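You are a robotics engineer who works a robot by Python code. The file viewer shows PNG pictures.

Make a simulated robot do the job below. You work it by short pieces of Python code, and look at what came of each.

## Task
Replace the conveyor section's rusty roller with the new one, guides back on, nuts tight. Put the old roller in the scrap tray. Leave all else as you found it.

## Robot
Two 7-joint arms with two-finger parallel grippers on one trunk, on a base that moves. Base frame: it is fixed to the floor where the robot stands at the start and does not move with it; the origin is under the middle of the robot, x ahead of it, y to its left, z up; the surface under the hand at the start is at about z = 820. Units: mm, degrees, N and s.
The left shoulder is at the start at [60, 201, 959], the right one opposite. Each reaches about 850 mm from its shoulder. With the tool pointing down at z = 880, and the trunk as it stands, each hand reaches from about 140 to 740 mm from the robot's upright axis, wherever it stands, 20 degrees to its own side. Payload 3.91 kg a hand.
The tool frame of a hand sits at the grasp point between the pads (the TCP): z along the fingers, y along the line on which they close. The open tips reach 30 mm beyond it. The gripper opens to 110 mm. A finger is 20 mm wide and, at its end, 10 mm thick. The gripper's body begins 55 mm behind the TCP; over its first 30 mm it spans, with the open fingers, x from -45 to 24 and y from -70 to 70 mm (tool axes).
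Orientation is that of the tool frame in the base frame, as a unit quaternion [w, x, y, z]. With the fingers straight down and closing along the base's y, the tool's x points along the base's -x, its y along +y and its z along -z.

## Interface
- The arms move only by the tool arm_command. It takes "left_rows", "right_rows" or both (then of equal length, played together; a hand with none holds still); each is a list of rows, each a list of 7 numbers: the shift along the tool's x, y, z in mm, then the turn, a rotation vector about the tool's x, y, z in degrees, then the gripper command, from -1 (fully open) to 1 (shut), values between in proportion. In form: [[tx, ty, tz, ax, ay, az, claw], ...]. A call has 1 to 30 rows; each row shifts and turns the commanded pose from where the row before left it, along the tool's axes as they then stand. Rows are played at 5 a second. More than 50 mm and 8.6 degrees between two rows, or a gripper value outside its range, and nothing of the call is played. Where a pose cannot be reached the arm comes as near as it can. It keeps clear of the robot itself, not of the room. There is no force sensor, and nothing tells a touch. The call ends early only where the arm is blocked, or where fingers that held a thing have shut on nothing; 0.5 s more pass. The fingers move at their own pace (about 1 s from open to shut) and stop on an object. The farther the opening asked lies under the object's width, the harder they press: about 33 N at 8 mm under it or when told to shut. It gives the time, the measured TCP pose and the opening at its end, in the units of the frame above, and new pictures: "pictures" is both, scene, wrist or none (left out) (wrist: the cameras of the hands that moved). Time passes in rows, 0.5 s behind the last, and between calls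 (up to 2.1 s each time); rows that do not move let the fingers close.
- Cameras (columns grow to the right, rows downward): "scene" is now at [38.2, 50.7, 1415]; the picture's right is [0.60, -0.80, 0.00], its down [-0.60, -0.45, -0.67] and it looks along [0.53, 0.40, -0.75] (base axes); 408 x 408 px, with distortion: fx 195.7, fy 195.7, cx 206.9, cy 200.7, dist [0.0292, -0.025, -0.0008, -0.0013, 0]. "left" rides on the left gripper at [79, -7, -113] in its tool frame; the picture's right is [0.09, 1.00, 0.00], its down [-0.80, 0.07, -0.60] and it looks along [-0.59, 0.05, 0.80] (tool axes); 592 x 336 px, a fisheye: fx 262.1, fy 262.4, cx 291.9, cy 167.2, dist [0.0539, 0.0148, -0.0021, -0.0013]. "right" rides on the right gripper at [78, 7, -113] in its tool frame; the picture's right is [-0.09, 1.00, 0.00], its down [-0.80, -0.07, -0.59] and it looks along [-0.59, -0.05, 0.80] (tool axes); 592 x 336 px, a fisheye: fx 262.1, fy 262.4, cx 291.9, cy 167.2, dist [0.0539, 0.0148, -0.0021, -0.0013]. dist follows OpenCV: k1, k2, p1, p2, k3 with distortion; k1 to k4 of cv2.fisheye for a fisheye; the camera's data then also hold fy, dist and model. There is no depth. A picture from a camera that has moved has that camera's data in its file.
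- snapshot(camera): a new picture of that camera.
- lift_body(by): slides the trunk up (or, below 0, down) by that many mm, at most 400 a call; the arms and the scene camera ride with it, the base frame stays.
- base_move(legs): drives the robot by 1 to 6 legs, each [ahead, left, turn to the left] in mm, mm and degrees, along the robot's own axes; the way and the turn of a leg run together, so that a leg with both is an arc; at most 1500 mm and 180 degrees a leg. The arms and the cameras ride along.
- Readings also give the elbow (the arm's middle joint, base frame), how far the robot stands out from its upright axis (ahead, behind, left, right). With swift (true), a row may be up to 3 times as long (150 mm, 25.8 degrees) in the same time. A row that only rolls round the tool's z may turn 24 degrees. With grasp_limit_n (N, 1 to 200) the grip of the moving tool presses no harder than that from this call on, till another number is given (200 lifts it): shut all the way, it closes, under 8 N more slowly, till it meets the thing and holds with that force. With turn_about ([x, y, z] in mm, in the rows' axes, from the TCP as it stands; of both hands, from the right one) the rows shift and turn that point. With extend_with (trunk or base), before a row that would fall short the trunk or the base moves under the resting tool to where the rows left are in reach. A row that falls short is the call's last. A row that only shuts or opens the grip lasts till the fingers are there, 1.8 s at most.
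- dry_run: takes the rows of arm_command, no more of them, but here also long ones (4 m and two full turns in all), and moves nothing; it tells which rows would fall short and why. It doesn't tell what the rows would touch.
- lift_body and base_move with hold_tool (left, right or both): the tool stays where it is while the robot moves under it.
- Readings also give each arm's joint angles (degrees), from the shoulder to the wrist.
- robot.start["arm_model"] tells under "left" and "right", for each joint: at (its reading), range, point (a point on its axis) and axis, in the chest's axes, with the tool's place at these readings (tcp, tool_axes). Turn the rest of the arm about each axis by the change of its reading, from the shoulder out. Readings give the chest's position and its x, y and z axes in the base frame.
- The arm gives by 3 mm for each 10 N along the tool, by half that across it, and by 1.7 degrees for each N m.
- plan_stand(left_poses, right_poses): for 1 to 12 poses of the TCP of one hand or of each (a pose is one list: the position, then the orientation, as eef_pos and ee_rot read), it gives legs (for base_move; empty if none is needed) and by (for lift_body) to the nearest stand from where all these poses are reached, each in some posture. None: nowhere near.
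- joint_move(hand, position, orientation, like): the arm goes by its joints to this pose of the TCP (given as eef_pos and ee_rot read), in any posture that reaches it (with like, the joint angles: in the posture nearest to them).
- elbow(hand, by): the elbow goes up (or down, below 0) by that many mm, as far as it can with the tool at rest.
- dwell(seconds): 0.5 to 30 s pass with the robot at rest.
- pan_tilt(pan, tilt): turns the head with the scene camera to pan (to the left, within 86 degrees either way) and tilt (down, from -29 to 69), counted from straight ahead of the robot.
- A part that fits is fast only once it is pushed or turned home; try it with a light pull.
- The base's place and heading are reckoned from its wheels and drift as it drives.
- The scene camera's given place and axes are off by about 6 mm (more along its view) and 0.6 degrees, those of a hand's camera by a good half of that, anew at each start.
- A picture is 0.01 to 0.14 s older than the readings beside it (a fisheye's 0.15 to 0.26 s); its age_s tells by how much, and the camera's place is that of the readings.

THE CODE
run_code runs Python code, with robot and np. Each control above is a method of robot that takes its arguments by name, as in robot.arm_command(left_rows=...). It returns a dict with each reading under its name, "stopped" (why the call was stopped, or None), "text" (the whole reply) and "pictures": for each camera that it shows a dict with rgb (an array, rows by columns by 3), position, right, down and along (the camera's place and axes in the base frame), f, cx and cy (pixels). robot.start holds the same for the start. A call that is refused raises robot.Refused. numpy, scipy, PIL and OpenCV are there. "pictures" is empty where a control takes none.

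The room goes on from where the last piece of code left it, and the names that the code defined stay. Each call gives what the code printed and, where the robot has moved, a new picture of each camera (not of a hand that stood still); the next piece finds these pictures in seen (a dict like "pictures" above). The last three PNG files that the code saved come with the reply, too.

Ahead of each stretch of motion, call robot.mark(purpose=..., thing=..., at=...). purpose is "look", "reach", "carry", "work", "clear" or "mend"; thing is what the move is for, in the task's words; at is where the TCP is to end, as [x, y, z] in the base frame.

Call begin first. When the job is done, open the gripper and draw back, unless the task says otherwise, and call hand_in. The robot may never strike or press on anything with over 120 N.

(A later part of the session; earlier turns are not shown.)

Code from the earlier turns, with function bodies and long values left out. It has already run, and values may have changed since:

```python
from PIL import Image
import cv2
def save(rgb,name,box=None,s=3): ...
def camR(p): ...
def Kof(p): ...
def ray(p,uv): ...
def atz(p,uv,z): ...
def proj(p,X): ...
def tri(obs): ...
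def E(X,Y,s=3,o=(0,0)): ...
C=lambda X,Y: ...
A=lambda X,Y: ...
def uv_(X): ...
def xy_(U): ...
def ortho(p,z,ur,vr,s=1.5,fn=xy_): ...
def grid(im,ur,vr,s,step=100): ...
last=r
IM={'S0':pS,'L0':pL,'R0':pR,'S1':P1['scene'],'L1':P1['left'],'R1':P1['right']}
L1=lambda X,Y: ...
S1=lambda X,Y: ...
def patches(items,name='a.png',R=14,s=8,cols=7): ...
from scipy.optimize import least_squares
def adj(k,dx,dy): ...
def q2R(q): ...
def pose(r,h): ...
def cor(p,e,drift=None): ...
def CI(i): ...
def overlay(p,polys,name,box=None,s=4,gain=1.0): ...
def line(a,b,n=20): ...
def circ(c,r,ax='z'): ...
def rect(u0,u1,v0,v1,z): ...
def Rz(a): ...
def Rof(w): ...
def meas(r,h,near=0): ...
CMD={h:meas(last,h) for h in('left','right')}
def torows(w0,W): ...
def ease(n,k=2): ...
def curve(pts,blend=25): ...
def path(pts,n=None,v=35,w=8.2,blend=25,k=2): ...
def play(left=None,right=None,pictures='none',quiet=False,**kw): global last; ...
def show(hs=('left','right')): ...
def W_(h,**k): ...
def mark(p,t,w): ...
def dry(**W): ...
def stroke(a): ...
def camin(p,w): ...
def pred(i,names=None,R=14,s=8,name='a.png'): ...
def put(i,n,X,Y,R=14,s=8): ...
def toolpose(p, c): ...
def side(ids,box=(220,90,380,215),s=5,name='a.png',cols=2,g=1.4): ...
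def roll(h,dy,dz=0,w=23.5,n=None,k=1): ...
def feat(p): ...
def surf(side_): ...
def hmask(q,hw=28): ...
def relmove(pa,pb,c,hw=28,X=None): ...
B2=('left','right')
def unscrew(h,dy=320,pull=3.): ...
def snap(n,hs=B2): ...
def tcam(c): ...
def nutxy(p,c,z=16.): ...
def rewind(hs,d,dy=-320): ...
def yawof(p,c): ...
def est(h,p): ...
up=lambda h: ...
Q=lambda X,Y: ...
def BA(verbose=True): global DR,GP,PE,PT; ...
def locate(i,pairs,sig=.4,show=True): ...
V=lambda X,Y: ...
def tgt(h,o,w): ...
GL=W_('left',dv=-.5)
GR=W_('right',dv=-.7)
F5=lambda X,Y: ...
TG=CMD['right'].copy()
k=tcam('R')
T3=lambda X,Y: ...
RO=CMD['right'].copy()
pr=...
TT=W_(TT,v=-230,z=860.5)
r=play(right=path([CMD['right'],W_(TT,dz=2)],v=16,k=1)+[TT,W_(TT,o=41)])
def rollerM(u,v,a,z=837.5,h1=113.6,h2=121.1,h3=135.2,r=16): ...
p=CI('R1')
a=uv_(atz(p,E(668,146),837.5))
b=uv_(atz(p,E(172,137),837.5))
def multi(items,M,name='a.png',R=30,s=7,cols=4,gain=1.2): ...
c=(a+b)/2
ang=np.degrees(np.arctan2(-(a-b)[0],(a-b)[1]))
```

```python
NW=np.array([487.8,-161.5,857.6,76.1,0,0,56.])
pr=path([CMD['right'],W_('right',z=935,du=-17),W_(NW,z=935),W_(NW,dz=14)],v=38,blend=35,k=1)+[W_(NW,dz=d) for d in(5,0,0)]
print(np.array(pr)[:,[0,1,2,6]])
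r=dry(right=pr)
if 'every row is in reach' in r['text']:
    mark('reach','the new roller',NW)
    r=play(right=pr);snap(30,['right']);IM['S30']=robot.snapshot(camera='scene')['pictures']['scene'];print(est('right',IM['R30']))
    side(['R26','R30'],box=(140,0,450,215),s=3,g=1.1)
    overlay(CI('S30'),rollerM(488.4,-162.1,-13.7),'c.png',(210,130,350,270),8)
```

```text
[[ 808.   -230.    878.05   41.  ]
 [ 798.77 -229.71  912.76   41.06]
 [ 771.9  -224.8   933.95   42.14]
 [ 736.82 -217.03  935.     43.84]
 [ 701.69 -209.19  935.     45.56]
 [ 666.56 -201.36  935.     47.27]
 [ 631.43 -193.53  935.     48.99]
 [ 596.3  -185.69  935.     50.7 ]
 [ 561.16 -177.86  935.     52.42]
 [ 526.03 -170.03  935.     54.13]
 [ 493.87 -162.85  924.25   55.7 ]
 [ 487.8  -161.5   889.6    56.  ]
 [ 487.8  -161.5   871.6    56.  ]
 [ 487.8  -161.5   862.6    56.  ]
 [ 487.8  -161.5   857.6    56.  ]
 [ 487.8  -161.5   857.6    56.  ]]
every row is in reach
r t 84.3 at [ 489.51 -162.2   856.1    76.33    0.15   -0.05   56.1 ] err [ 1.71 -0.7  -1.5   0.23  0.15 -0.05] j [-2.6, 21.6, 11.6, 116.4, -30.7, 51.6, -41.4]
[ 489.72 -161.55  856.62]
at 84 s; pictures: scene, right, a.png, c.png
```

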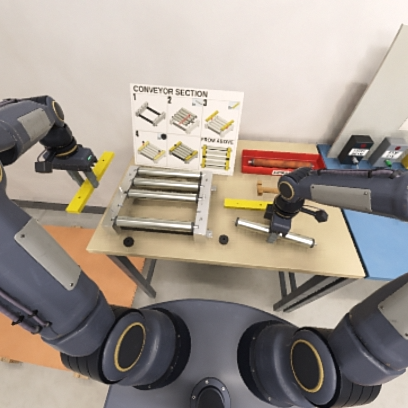

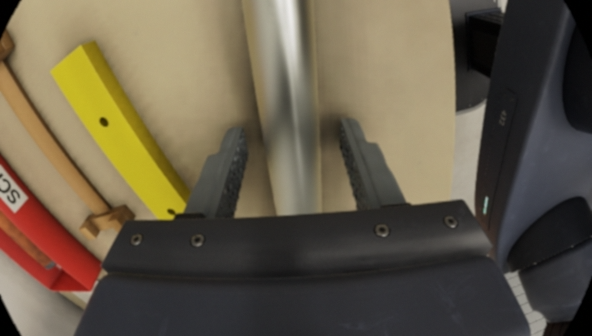

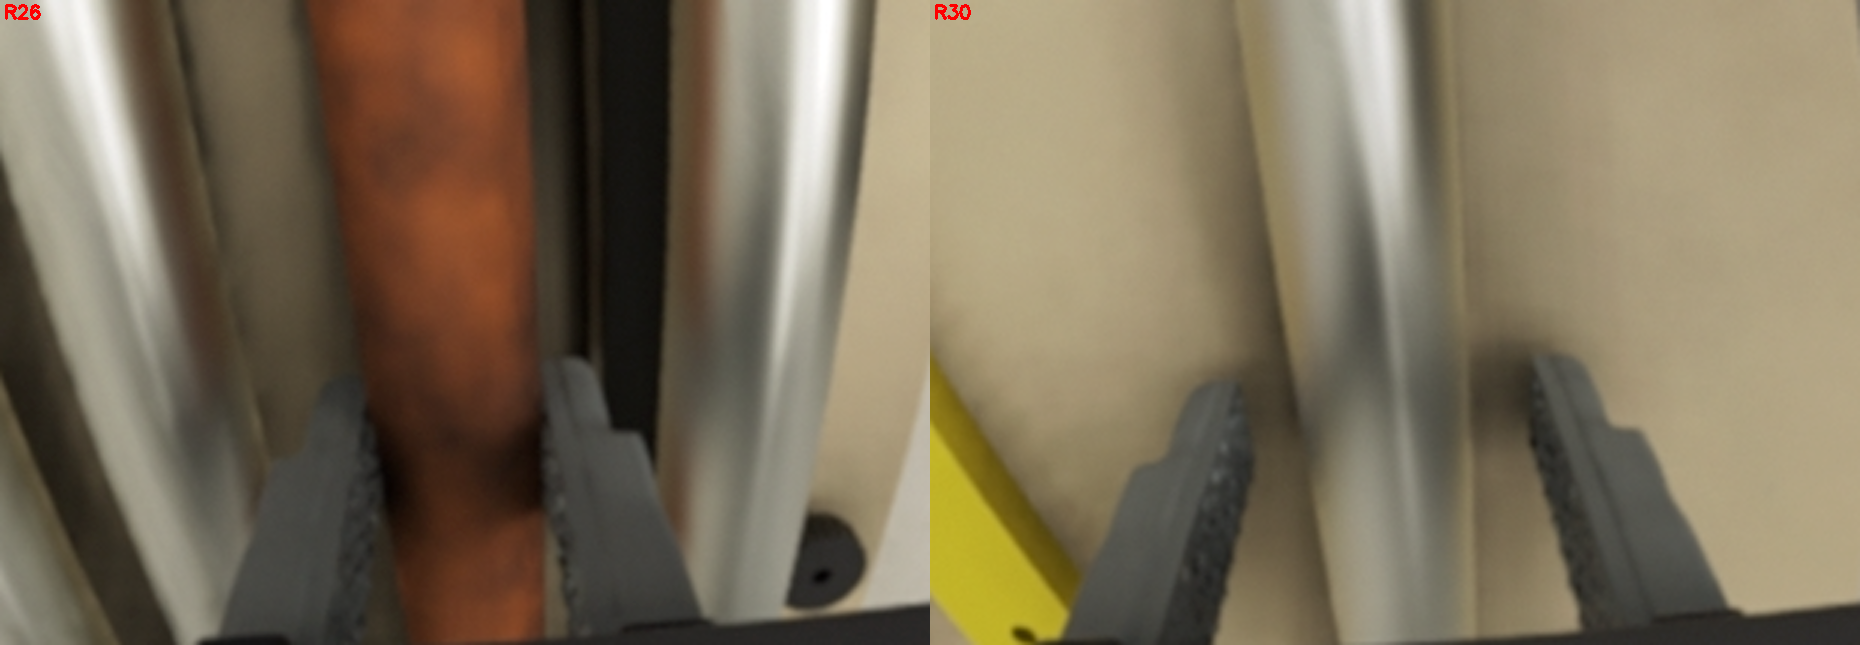

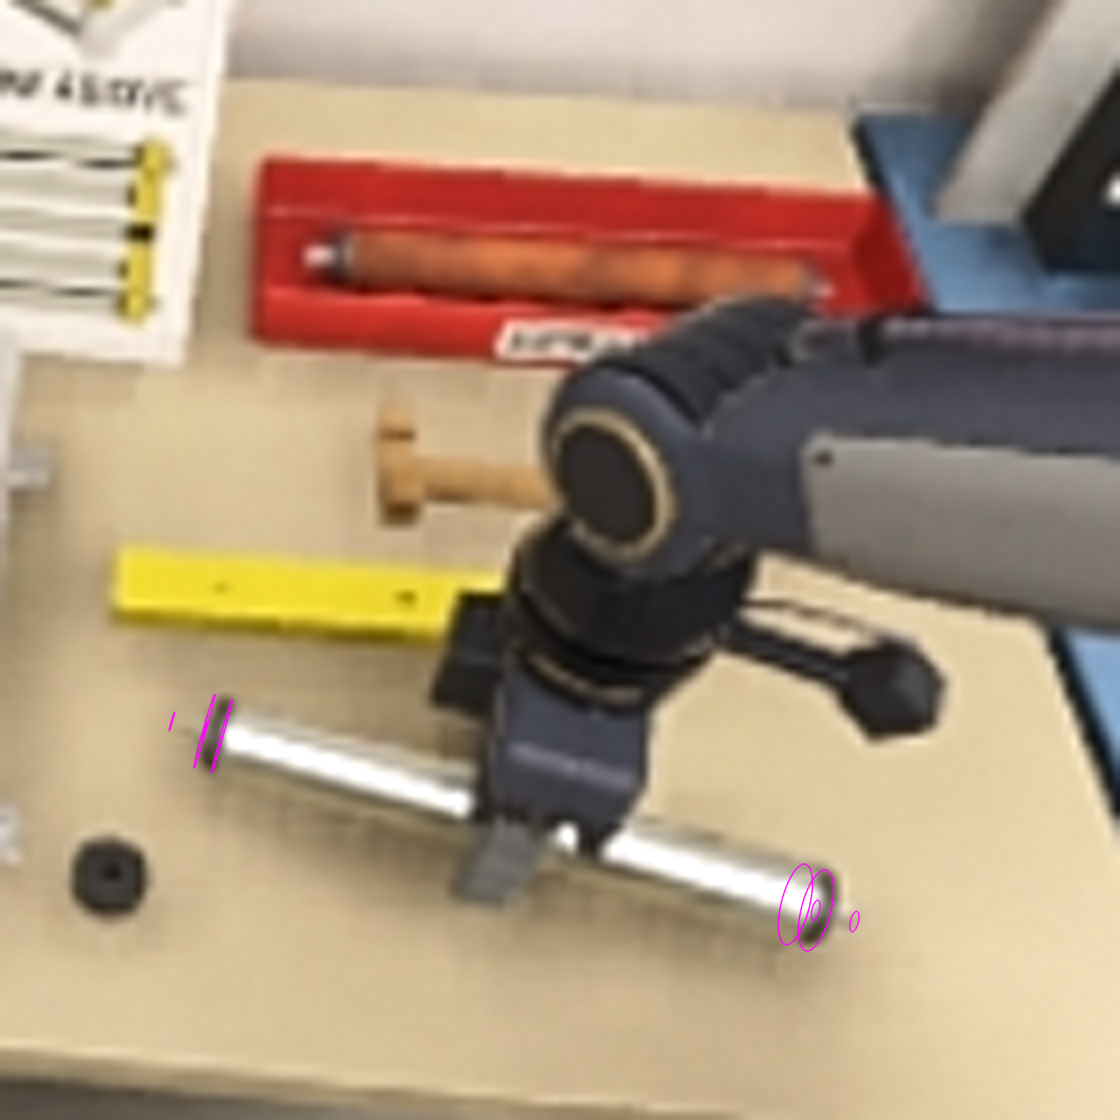

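```python
mark('reach','the new roller',NW)
r=play(right=[W_('right',o=0)]);snap(31,['right'])
assert 28<last['right_width']<35
mark('carry','the new roller',RO)
pr=path([CMD['right'],W_('right',z=962),W_(RO,z=962),W_(RO,dz=24)],v=36,blend=35,k=1)+[W_(RO,dz=20)]*2
print(np.array(pr)[:,:4])
r=play(right=pr);snap(32);print(est('right',IM['R32']))
side(['L27','L32'],box=(110,10,230,100),s=7.5,g=1.1)
side(['R27','R32'],box=(140,0,450,215),s=3,g=1.1,name='b.png')
```

```text
r t 85.5 at [ 489.1  -162.15  855.9    76.33   -0.1    -0.31   31.1 ] err [ 1.3  -0.65 -1.7   0.23 -0.1  -0.31] j [-2.8, 21.4, 11.5, 116.7, -31.1, 51.3, -41.0]
[[ 487.8  -161.5   875.29   76.1 ]
 [ 487.8  -161.5   910.67   76.1 ]
 [ 488.05 -157.94  945.56   76.23]
 [ 490.08 -128.9   961.89   77.31]
 [ 492.55  -93.61  962.     78.62]
 [ 495.03  -58.32  962.     79.93]
 [ 497.5   -23.02  962.     81.25]
 [ 499.97   12.27  962.     82.56]
 [ 502.44   47.57  962.     83.87]
 [ 504.91   82.87  962.     85.18]
 [ 507.38  118.16  962.     86.49]
 [ 509.85  153.46  962.     87.81]
 [ 512.32  188.69  960.91   89.12]
 [ 513.8   209.8   937.69   89.9 ]
 [ 513.8   209.8   920.     89.9 ]
 [ 513.8   209.8   916.     89.9 ]
 [ 513.8   209.8   916.     89.9 ]]
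r t 89.7 at [513.66 208.06 915.1   89.82  -0.03  -0.16  31.1 ] err [-0.14 -1.74 -0.9  -0.08 -0.03 -0.16] j [-40.7, 61.4, 22.5, 60.9, -31.7, 79.6, -23.8]
[513.85 208.56 914.96]
at 90 s; pictures: scene, right, a.png, b.png
```

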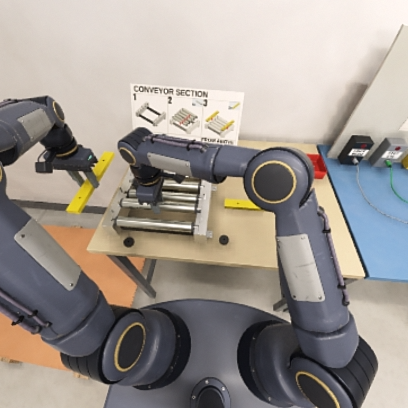

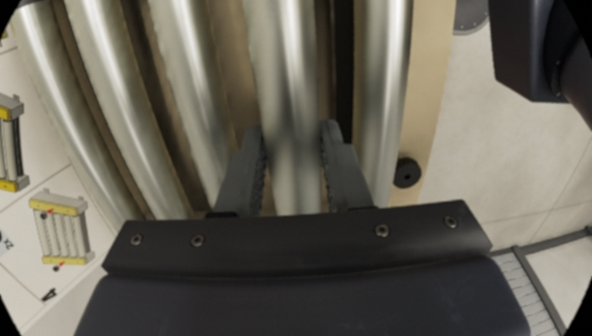

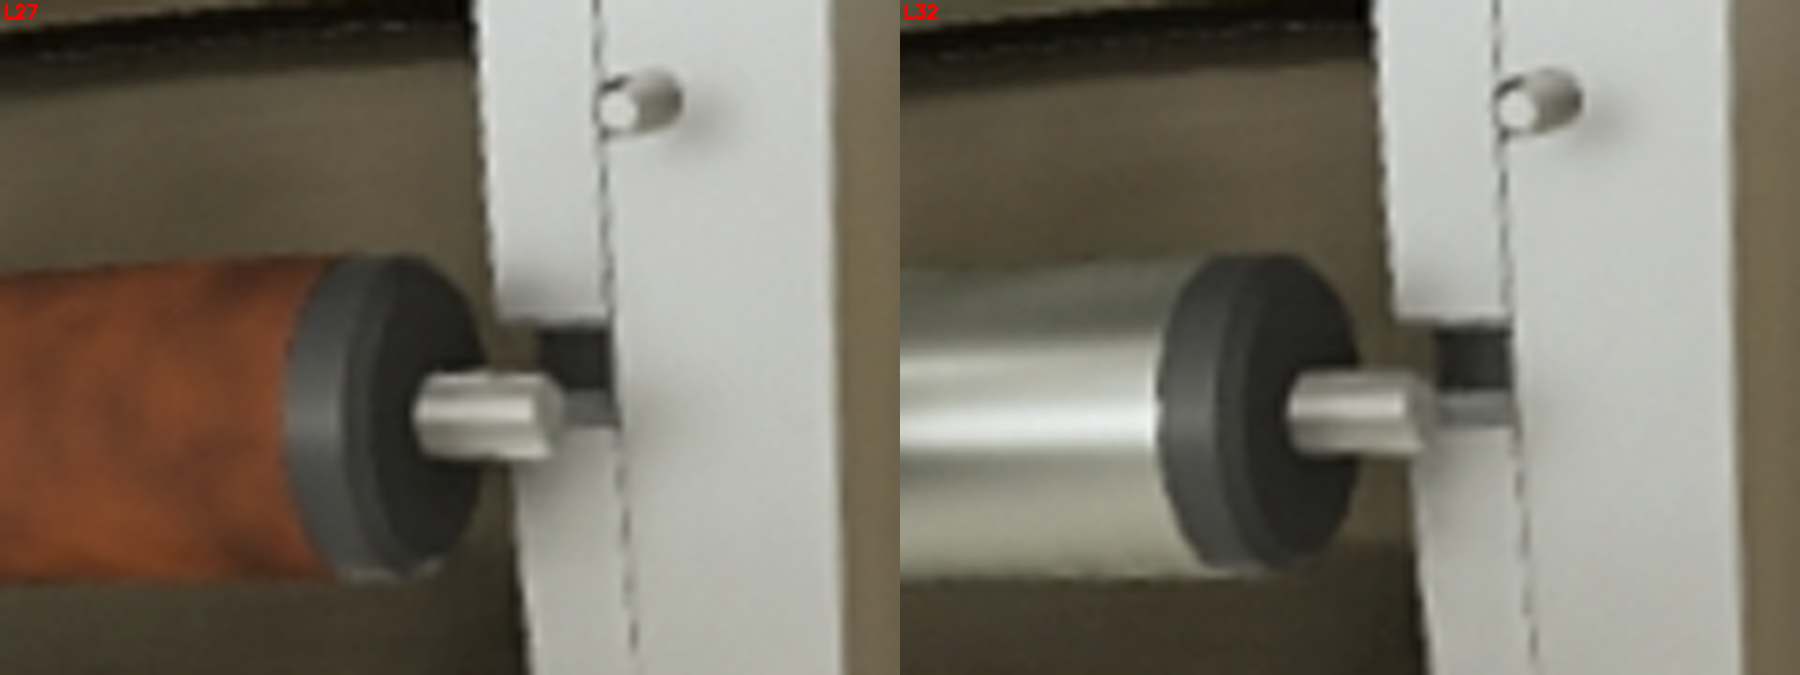

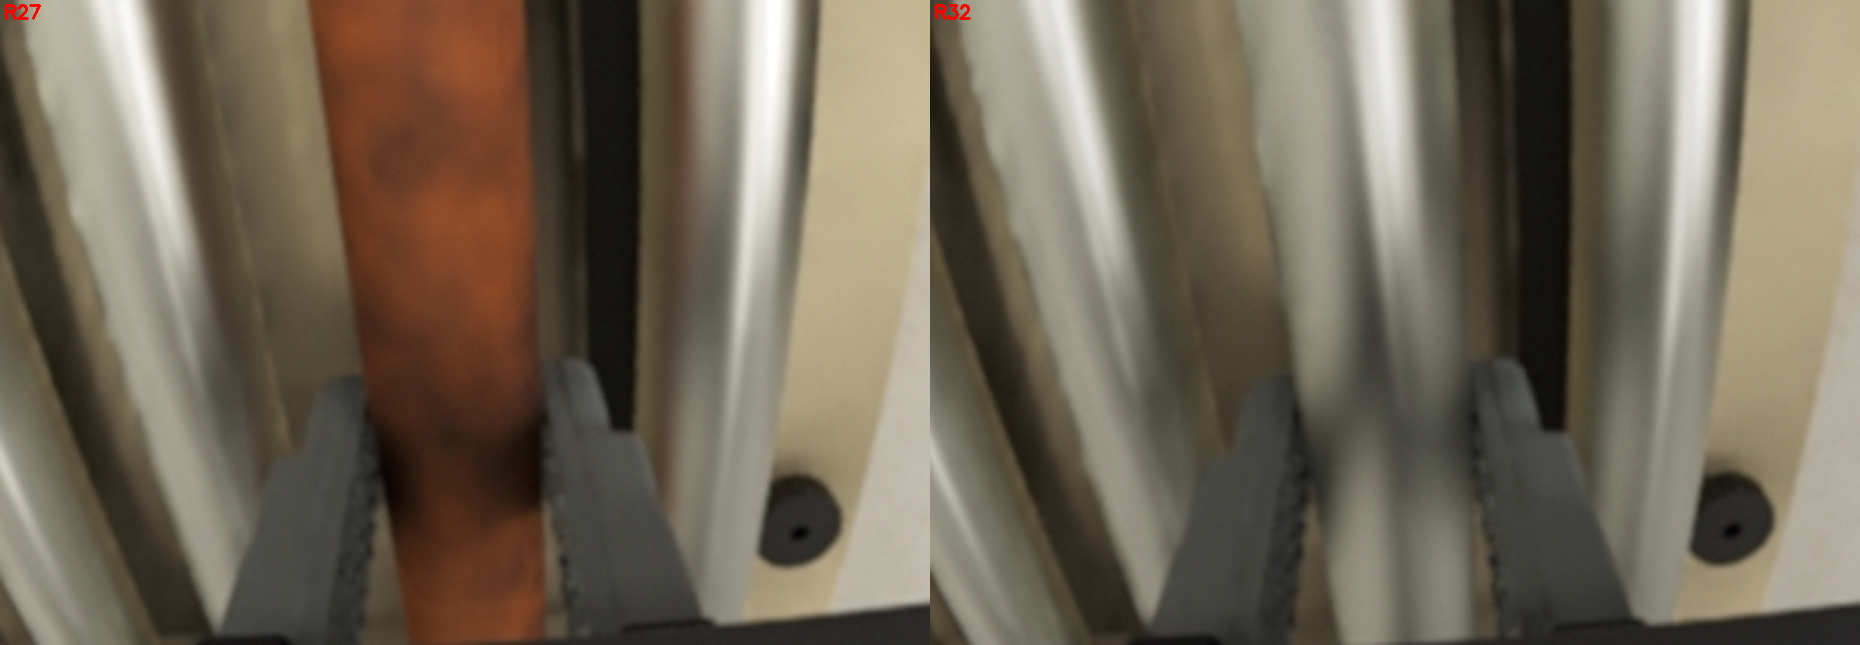

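```python
p=CI('L23')
def capfit(xl,yc,z):
    def f(x):
        q=proj(p,xy_(circ([x[0],x[1],z],16,'v').T).T);return [q[:,0].min()-xl,(q[:,1].min()+q[:,1].max())/2-yc]
    return least_squares(f,[515,323]).x
print('seated',capfit(*E(444,265,4.5,(60,0)),876.5),'orig',capfit(*E(803,291,5),876.5))
print('old up',capfit(*E(282,416,7.5,(110,10)),897))
print('new',capfit(*E(256,414,7.5,(110,10)),896))
RN=W_(RO,dv=3.0)
mark('carry','the new roller',RN)
r=play(right=[W_(RN,dz=16,dv=-.7),W_(RN,dz=12.5),W_(RN,dz=12.5)]);snap(33);print(est('right',IM['R33']))
side(['L26','L33'],box=(110,10,230,100),s=7.5,g=1.1)
```

```text
seated [515.95 322.36] orig [515.41 324.03]
old up [515.69 323.77]
new [515.7  320.53]
r t 90.4 at [516.05 211.53 907.8   89.82  -0.03  -0.16  31.1 ] err [ 2.25 -1.27 -0.7  -0.08 -0.03 -0.16] j [-40.7, 62.1, 22.3, 61.0, -31.9, 78.7, -23.5]
[515.3  211.75 907.72]
at 90 s; pictures: scene, right, a.png
```

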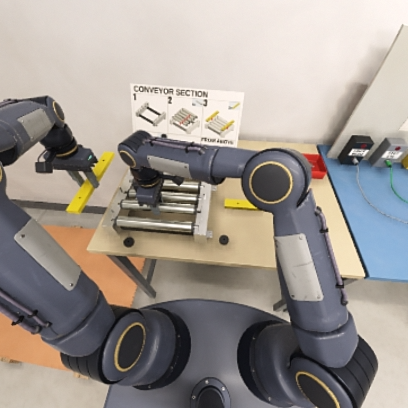

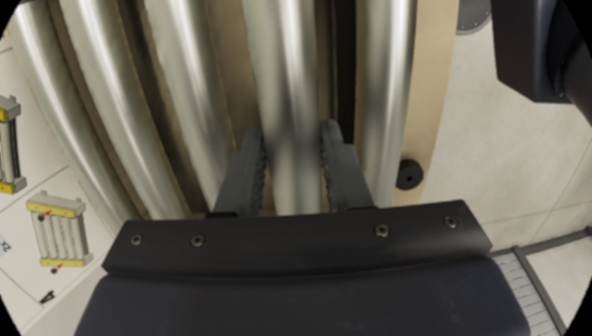

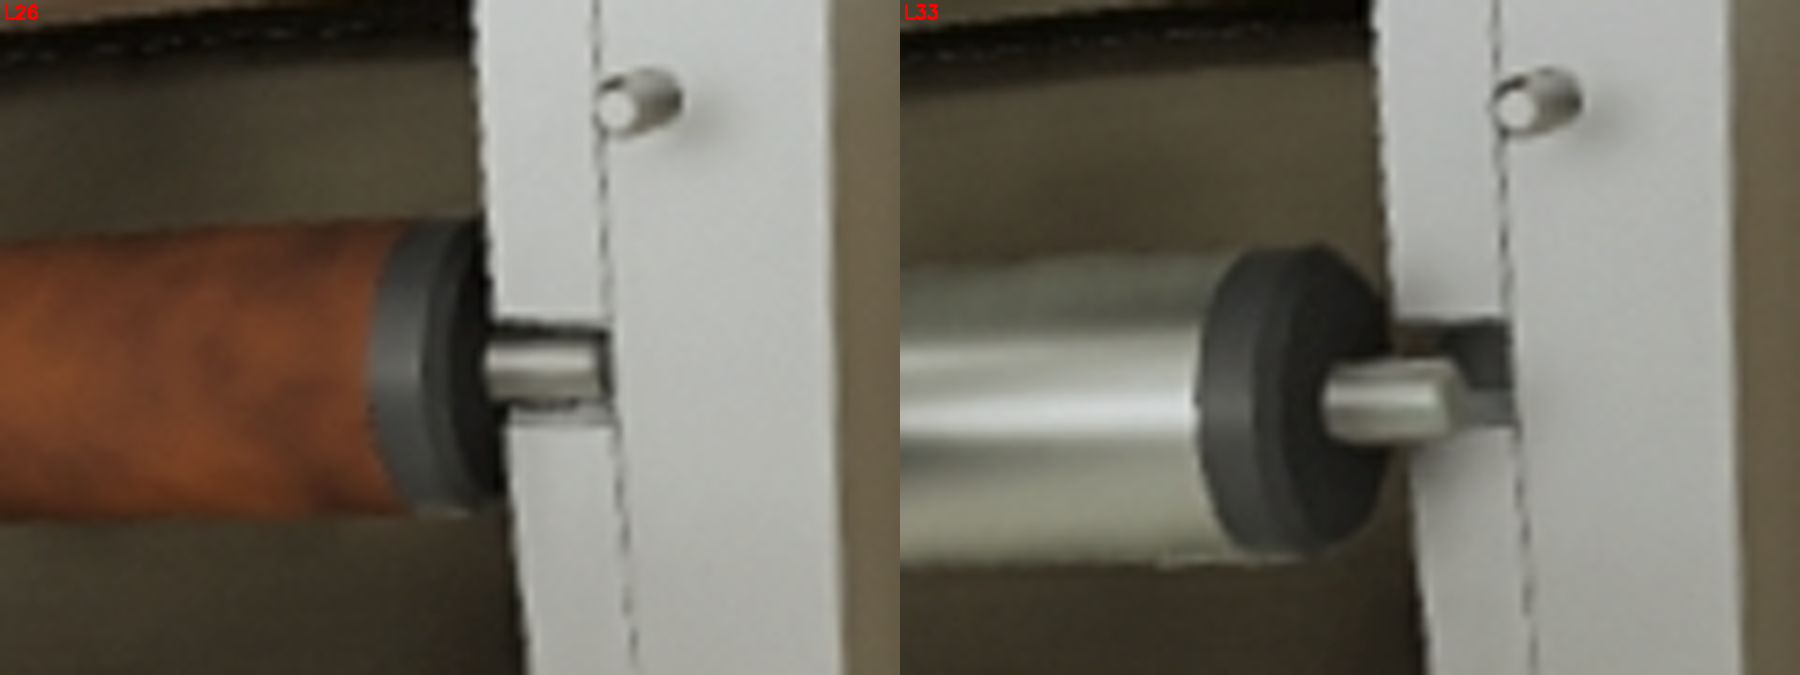

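```python
a=capfit(*E(368,368,7.5,(110,10)),876.5);b=capfit(*E(297,402,7.5,(110,10)),888.7);print(a,b)
RN=W_(RN,du=float(np.clip(a[0]-b[0],-1,1))*.7,dv=float(np.clip(323.2-b[1],-1.5,1.5)));print(RN)
mark('carry','the new roller',RN)
r=play(right=[W_(RN,dz=d) for d in(11,8,5,2,-1,-1)]);snap(34);print(est('right',IM['R34']))
IM['S34']=robot.snapshot(camera='scene')['pictures']['scene']
side(['L26','L34'],box=(110,10,230,100),s=7.5,g=1.1)
side(['R26','R34'],box=(140,0,450,215),s=3,g=1.1,name='b.png')
side(['S34'],box=(95,160,225,250),s=10,g=1,name='c.png',cols=1)
```

```text
[516.1  322.67] [516.5  320.91]
[513.52 214.3  896.    89.9    0.     0.     0.  ]
r t 91.7 at [514.86 211.77 897.2   89.82   0.06  -0.09  31.1 ] err [ 1.34 -2.53  2.2  -0.08  0.06 -0.09] j [-40.5, 62.9, 22.0, 61.9, -32.1, 77.0, -23.2]
[515.03 212.09 895.98]
at 92 s; pictures: scene, right, a.png, b.png, c.png
```

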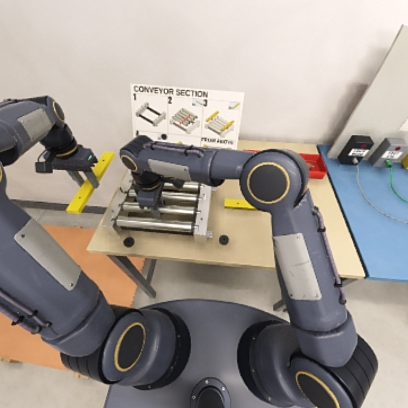

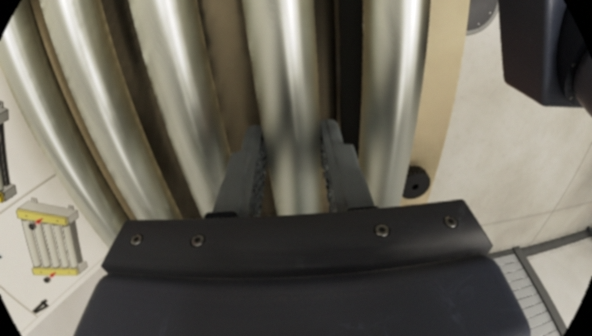

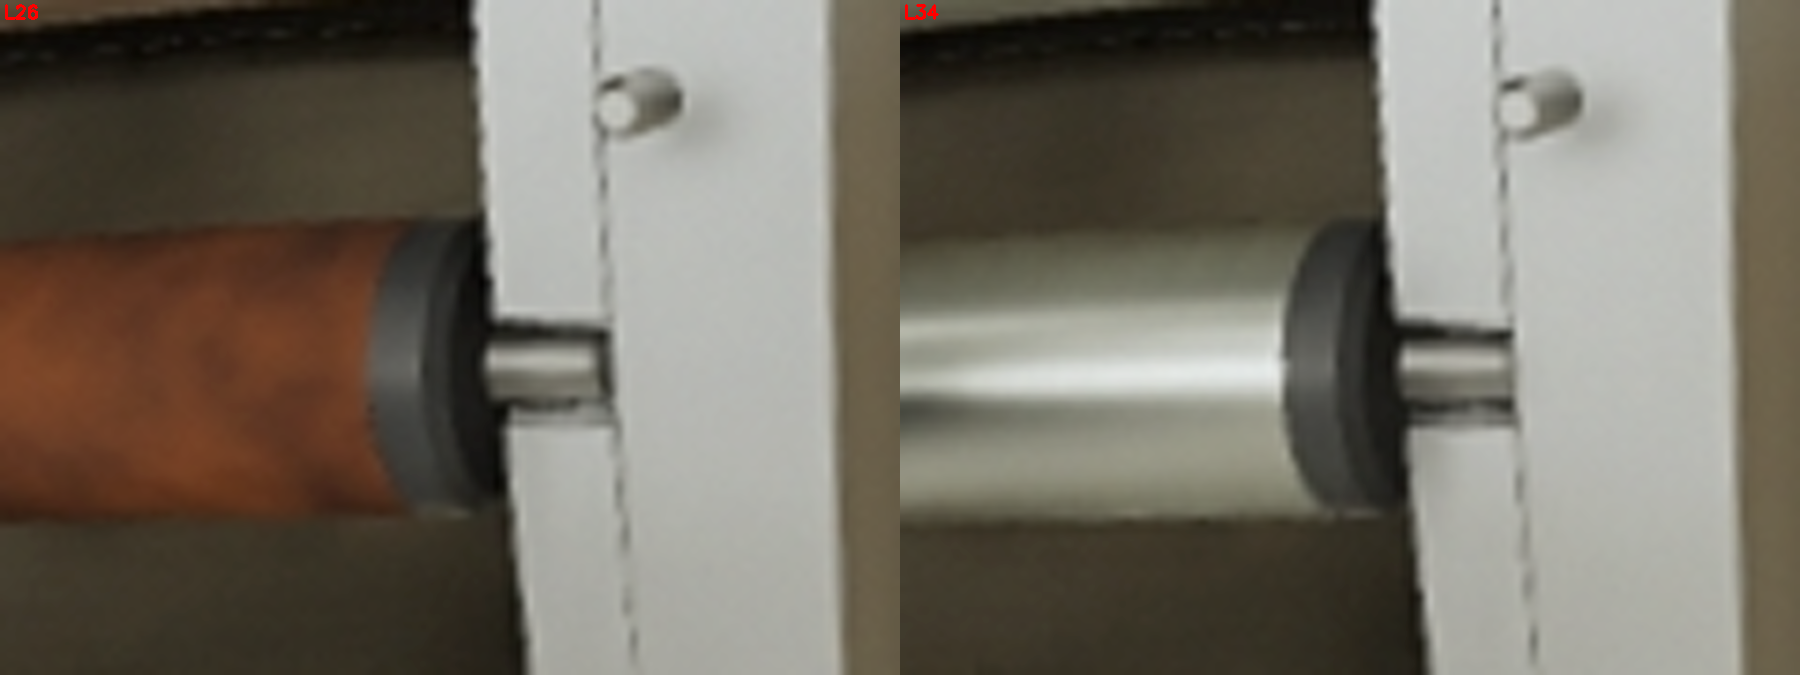

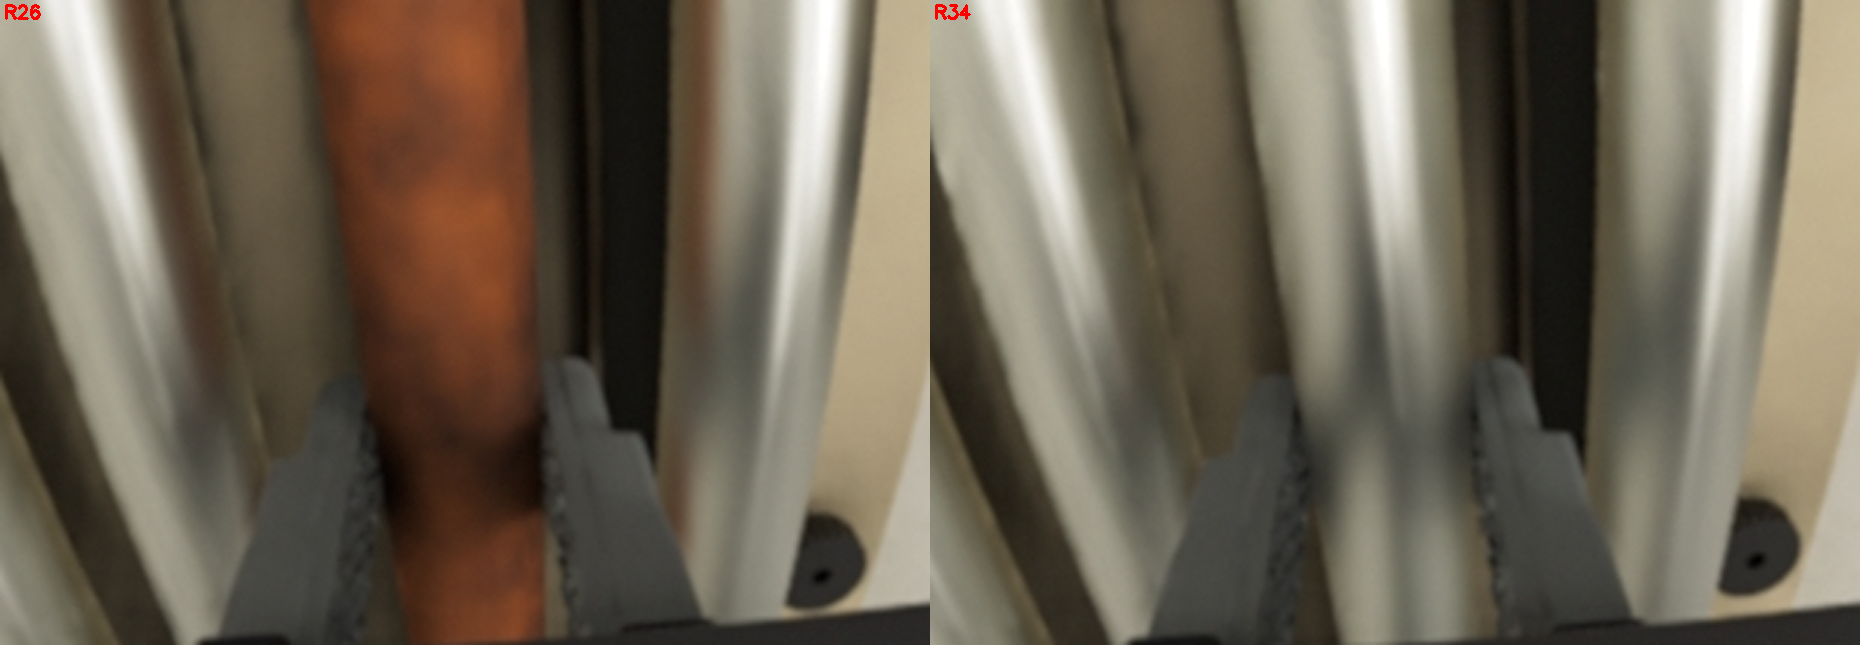

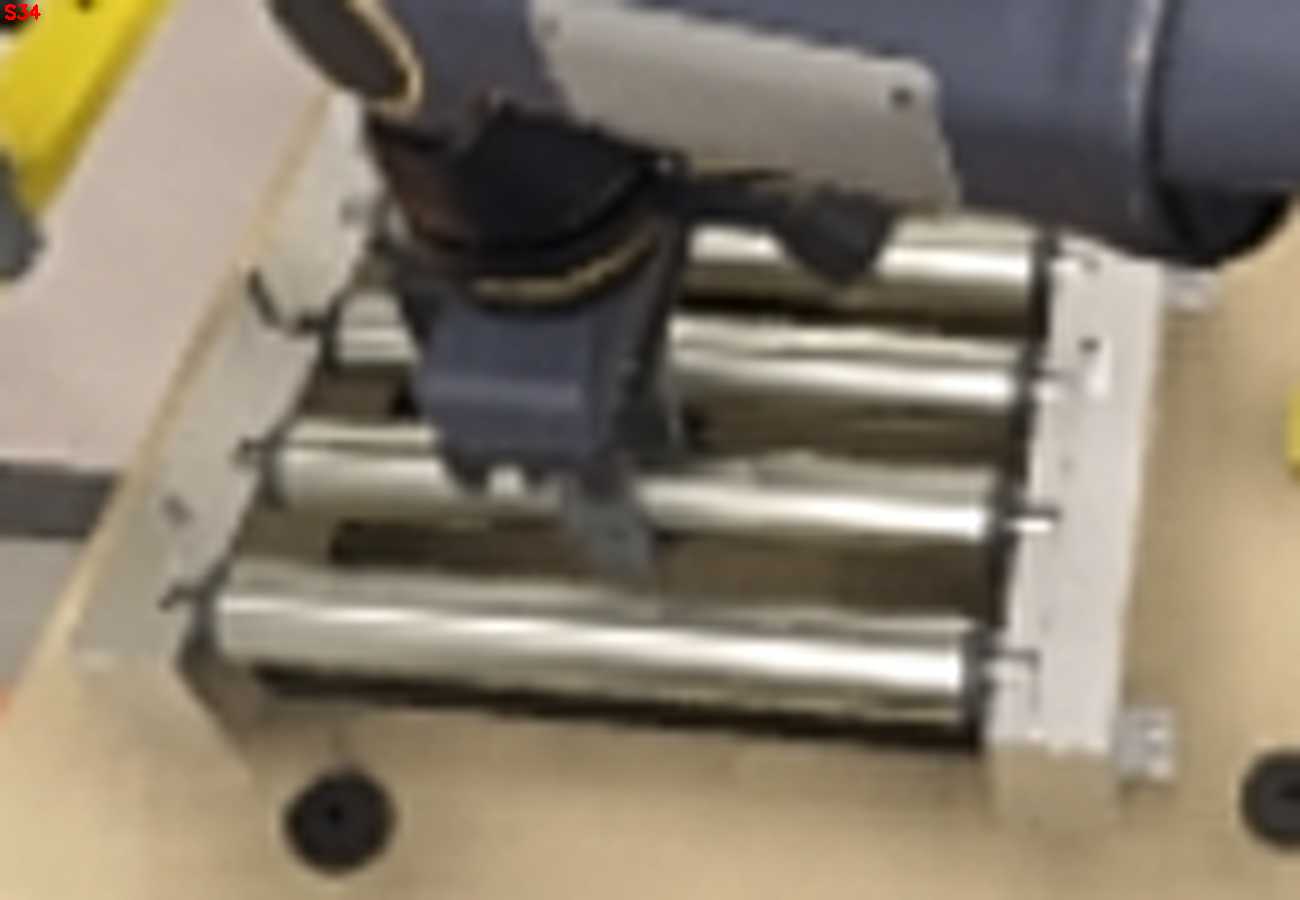

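```python
mark('clear','the new roller',W_('right',z=962))
a=W_('right',o=44)
full=path([a,W_(a,z=962),W_(TG,z=962,o=48),W_(TG,dz=14,o=48)],v=38,blend=35,k=1)
i=int(np.argmin([abs(w[1]-125) for w in full]));print(full[i])
r=play(right=[a]+full[:i+1]);snap(35)
save(IM['R35']['rgb'],'a.png',(100,0,480,200),4)
```

```text
[529.82 140.33 962.    89.92   0.     0.    44.79]
r t 93.6 at [531.36 137.79 962.    89.82   0.     0.    44.  ] err [ 1.54 -2.54  0.   -0.1   0.    0.  ] j [-34.4, 50.8, 22.7, 68.2, -30.0, 81.6, -28.9]
at 94 s; pictures: scene, right, a.png
```

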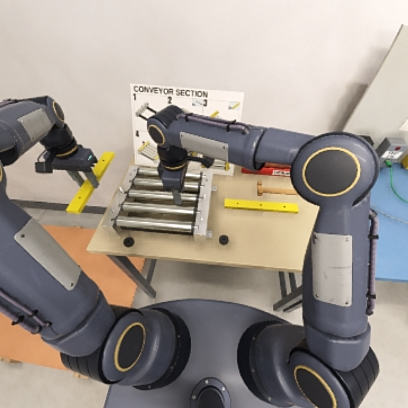

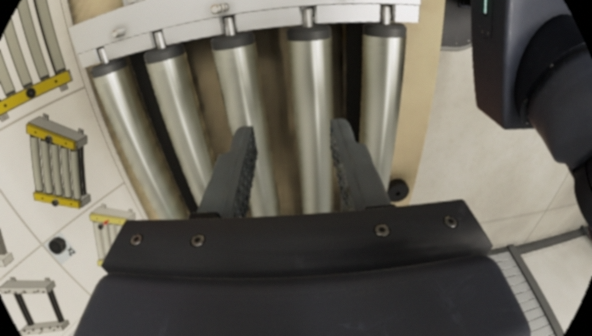

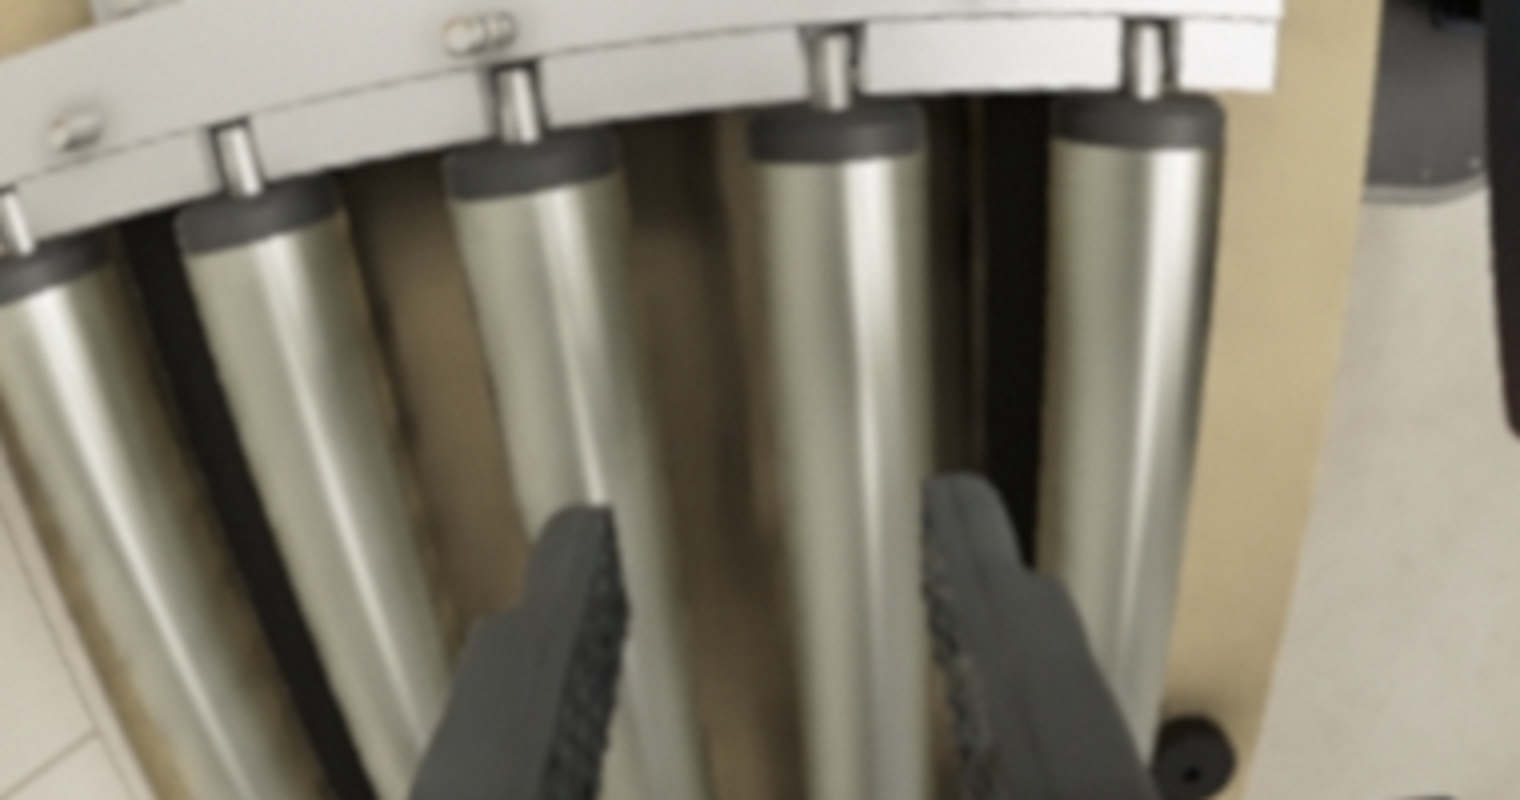

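```python
from scipy.ndimage import binary_fill_holes,label
def hole(p,q,R=14):
    s=6;M=np.array([[s,0,-s*q[0]+R*s],[0,s,-s*q[1]+R*s]],float)
    t=cv2.warpAffine(p['rgb'],M,(2*R*s+1,2*R*s+1),flags=cv2.INTER_CUBIC).astype(float)
    y=(t[...,0]+t[...,1])/2-t[...,2];m=binary_fill_holes(y<.6*np.median(y));l,n=label(m)
    j=1+np.argmax([(l==i).sum() for i in range(1,n+1)]);yy,xx=np.nonzero(l==j)
    return np.array(q)+(np.array([xx.mean(),yy.mean()])-R*s)/s
HQ={'L':[(304.5,41),(290,176)],'R':[(282.5,45),(296,181)]}
def ginhand(i,z=19.5):
    q=[hole(IM[i],a) for a in HQ[i[0]]];X=[atz(tcam(i[0]),a,z)[:2] for a in q];print(i,'px',q[0],q[1],'tool',X[0],X[1],'d %.2f'%np.linalg.norm(X[0]-X[1]));return np.array(X)
for i in['R22','R23','R24','L22','L35']: ginhand(i)
TG2=W_(TG,o=48,z=853.6)
mark('reach','the guide',TG2)
pr=path([CMD['right'],W_(TG2,z=962),W_(TG2,dz=14)],v=38,blend=35,k=1)+[W_(TG2,dz=d) for d in(5,0,0)]
r=play(right=pr);snap(36,['right']);ginhand('R36');print(est('right',IM['R36']))
side(['R23','R36'],box=(140,0,450,215),s=3,g=1.1)
```

```text
R22 px [282.43  45.29] [296.05 181.04] tool [55.43  0.14] [-27.51   0.  ] d 82.94
R23 px [282.46  45.1 ] [296.21 181.04] tool [55.53  0.16] [-27.52   0.1 ] d 83.05
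R24 px [282.8   46.67] [296.72 184.3 ] tool [54.75  0.24] [-30.23   0.22] d 84.98
L22 px [304.43  40.86] [289.45 175.56] tool [55.81 -0.22] [-27.02  -0.43] d 82.83
L35 px [304.44  40.74] [289.64 175.6 ] tool [55.87 -0.22] [-27.04  -0.31] d 82.91
r t 97.5 at [ 598.76 -162.94  851.9    90.14    0.09    0.07   46.8 ] err [ 2.76 -2.94 -1.7   0.14  0.09  0.07] j [2.7, 36.3, 16.7, 93.4, -34.3, 60.4, -59.3]
R36 px [282.53  48.81] [296.83 184.59] tool [53.72  0.01] [-30.49   0.27] d 84.21
[ 598.05 -162.54  852.  ]
at 97 s; pictures: scene, right, a.png
```

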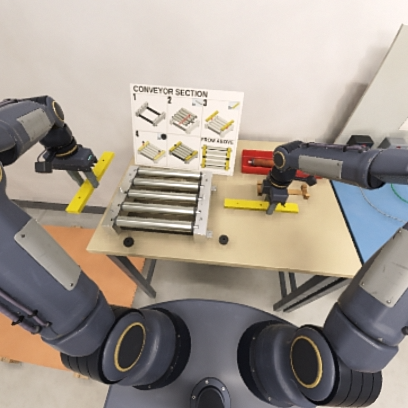

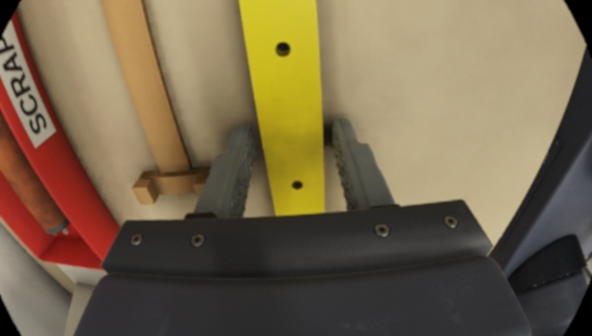

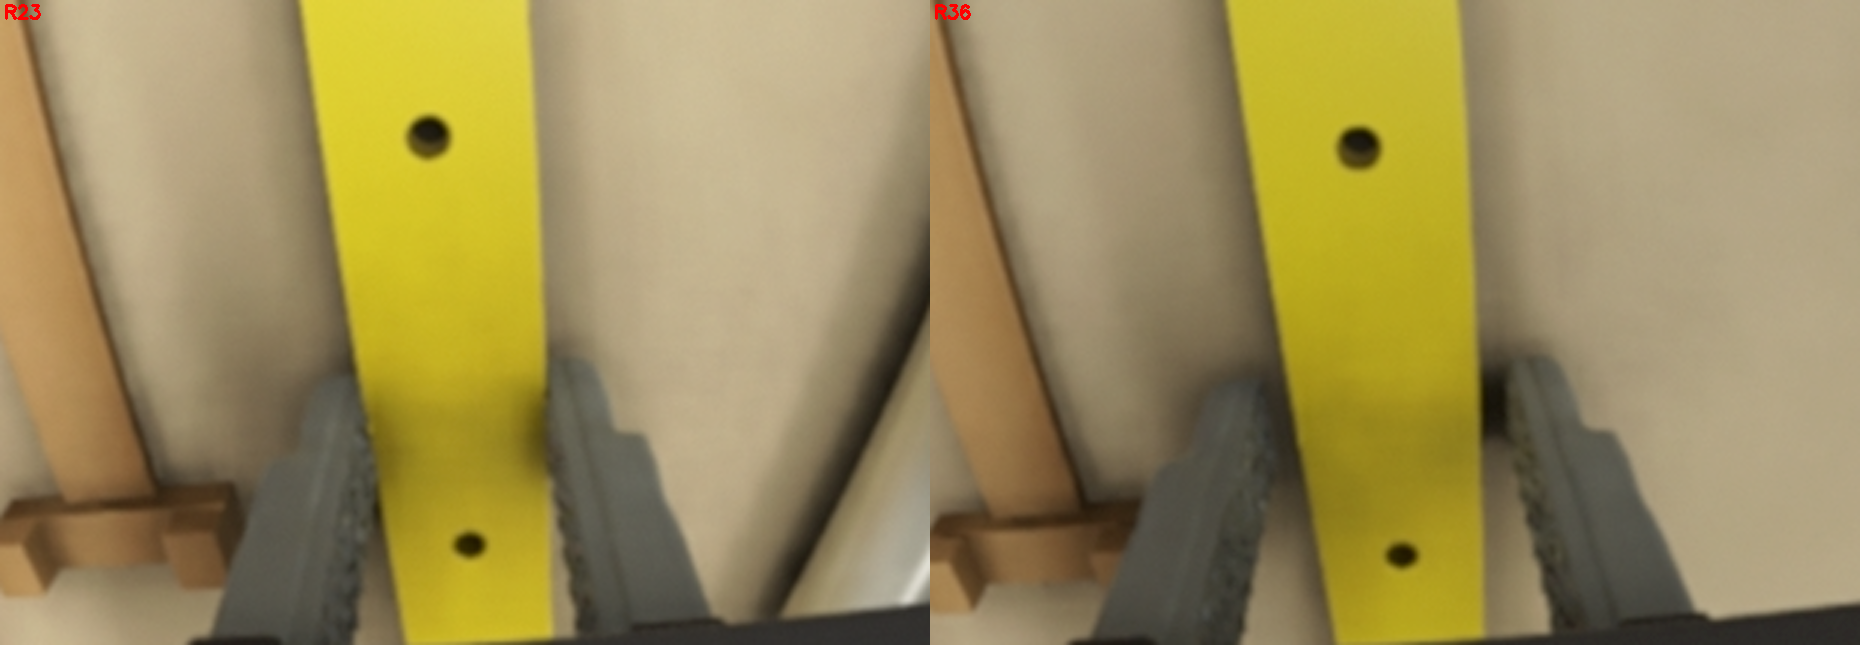

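```python
a=W_('right',dz=2,dv=1.2)
r=play(right=[a,W_(a,o=0)]);snap(37,['right']);ginhand('R37')
assert 31<last['right_width']<35
mark('carry','the guides',GR)
pr=path([CMD['right'],W_('right',z=968,y=100),W_(GR,dz=55),W_(GR,dz=38)],blend=35,k=1)+[W_(GR,dz=33)]*2
pl=path([CMD['left'],W_(GL,dz=50),W_(GL,dz=38)],v=18,blend=10,k=1)+[W_(GL,dz=33)]*2
pl=[CMD['left'].copy()]*(len(pr)-len(pl))+pl
print(np.array(pr)[:,:4])
r=play(pl,pr);snap(38);ginhand('R38');ginhand('L38')
side(['L22','L38','R22','R38'],box=(140,0,450,215),s=3,g=1.1)
for h in B2: print(est(h,IM[h[0].upper()+'38']))
```

```text
r t 98.8 at [ 596.43 -161.2   854.8    90.14    0.09    0.07   33.3 ] err [ 0.43 -2.4  -0.8   0.14  0.09  0.07] j [2.5, 36.2, 16.8, 93.3, -34.1, 60.8, -59.2]
R37 px [281.49  44.15] [296.38 180.04] tool [56.03 -0.25] [-26.71   0.28] d 82.75
[[ 596.   -158.8   872.82   91.53]
 [ 596.   -158.8   907.26   94.6 ]
 [ 596.   -158.1   941.65   97.9 ]
 [ 595.97 -142.52  964.53  105.41]
 [ 595.93 -120.54  968.41  113.48]
 [ 595.89  -97.63  968.65  121.55]
 [ 595.85  -74.73  968.89  129.62]
 [ 595.82  -51.83  969.13  137.68]
 [ 595.78  -28.93  969.38  145.75]
 [ 595.74   -6.03  969.62  153.82]
 [ 595.7    16.88  969.86  161.89]
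 [ 595.66   39.78  969.99  169.96]
 [ 595.62   62.68  967.    178.02]
 [ 595.61   67.58  953.4   179.75]
 [ 595.61   67.58  948.4   179.75]
 [ 595.61   67.58  948.4   179.75]]
l t 102.3 at [541.23 350.77 947.4   -0.07   0.11  -0.02  33.  ] err [-1.11 -1.18  0.41 -0.11  0.25  0.05] j [-13.4, 16.4, -30.1, 92.7, -12.2, 67.9, -11.3]
r t 102.3 at [596.51  65.98 947.8  179.82   0.11  -0.02  33.3 ] err [ 0.9  -1.61 -0.6   0.07  0.1   0.02] j [-17.8, 52.8, 35.8, 66.9, -41.9, 85.1, -124.2]
R38 px [281.53  44.43] [296.22 180.03] tool [55.89 -0.25] [-26.7    0.17] d 82.60
L38 px [304.47  40.92] [289.42 175.51] tool [55.78 -0.2 ] [-26.99  -0.45] d 82.77
[541.65 350.71 947.35]
[596.97  66.28 947.01]
at 102 s; pictures: scene, right, left, a.png
```

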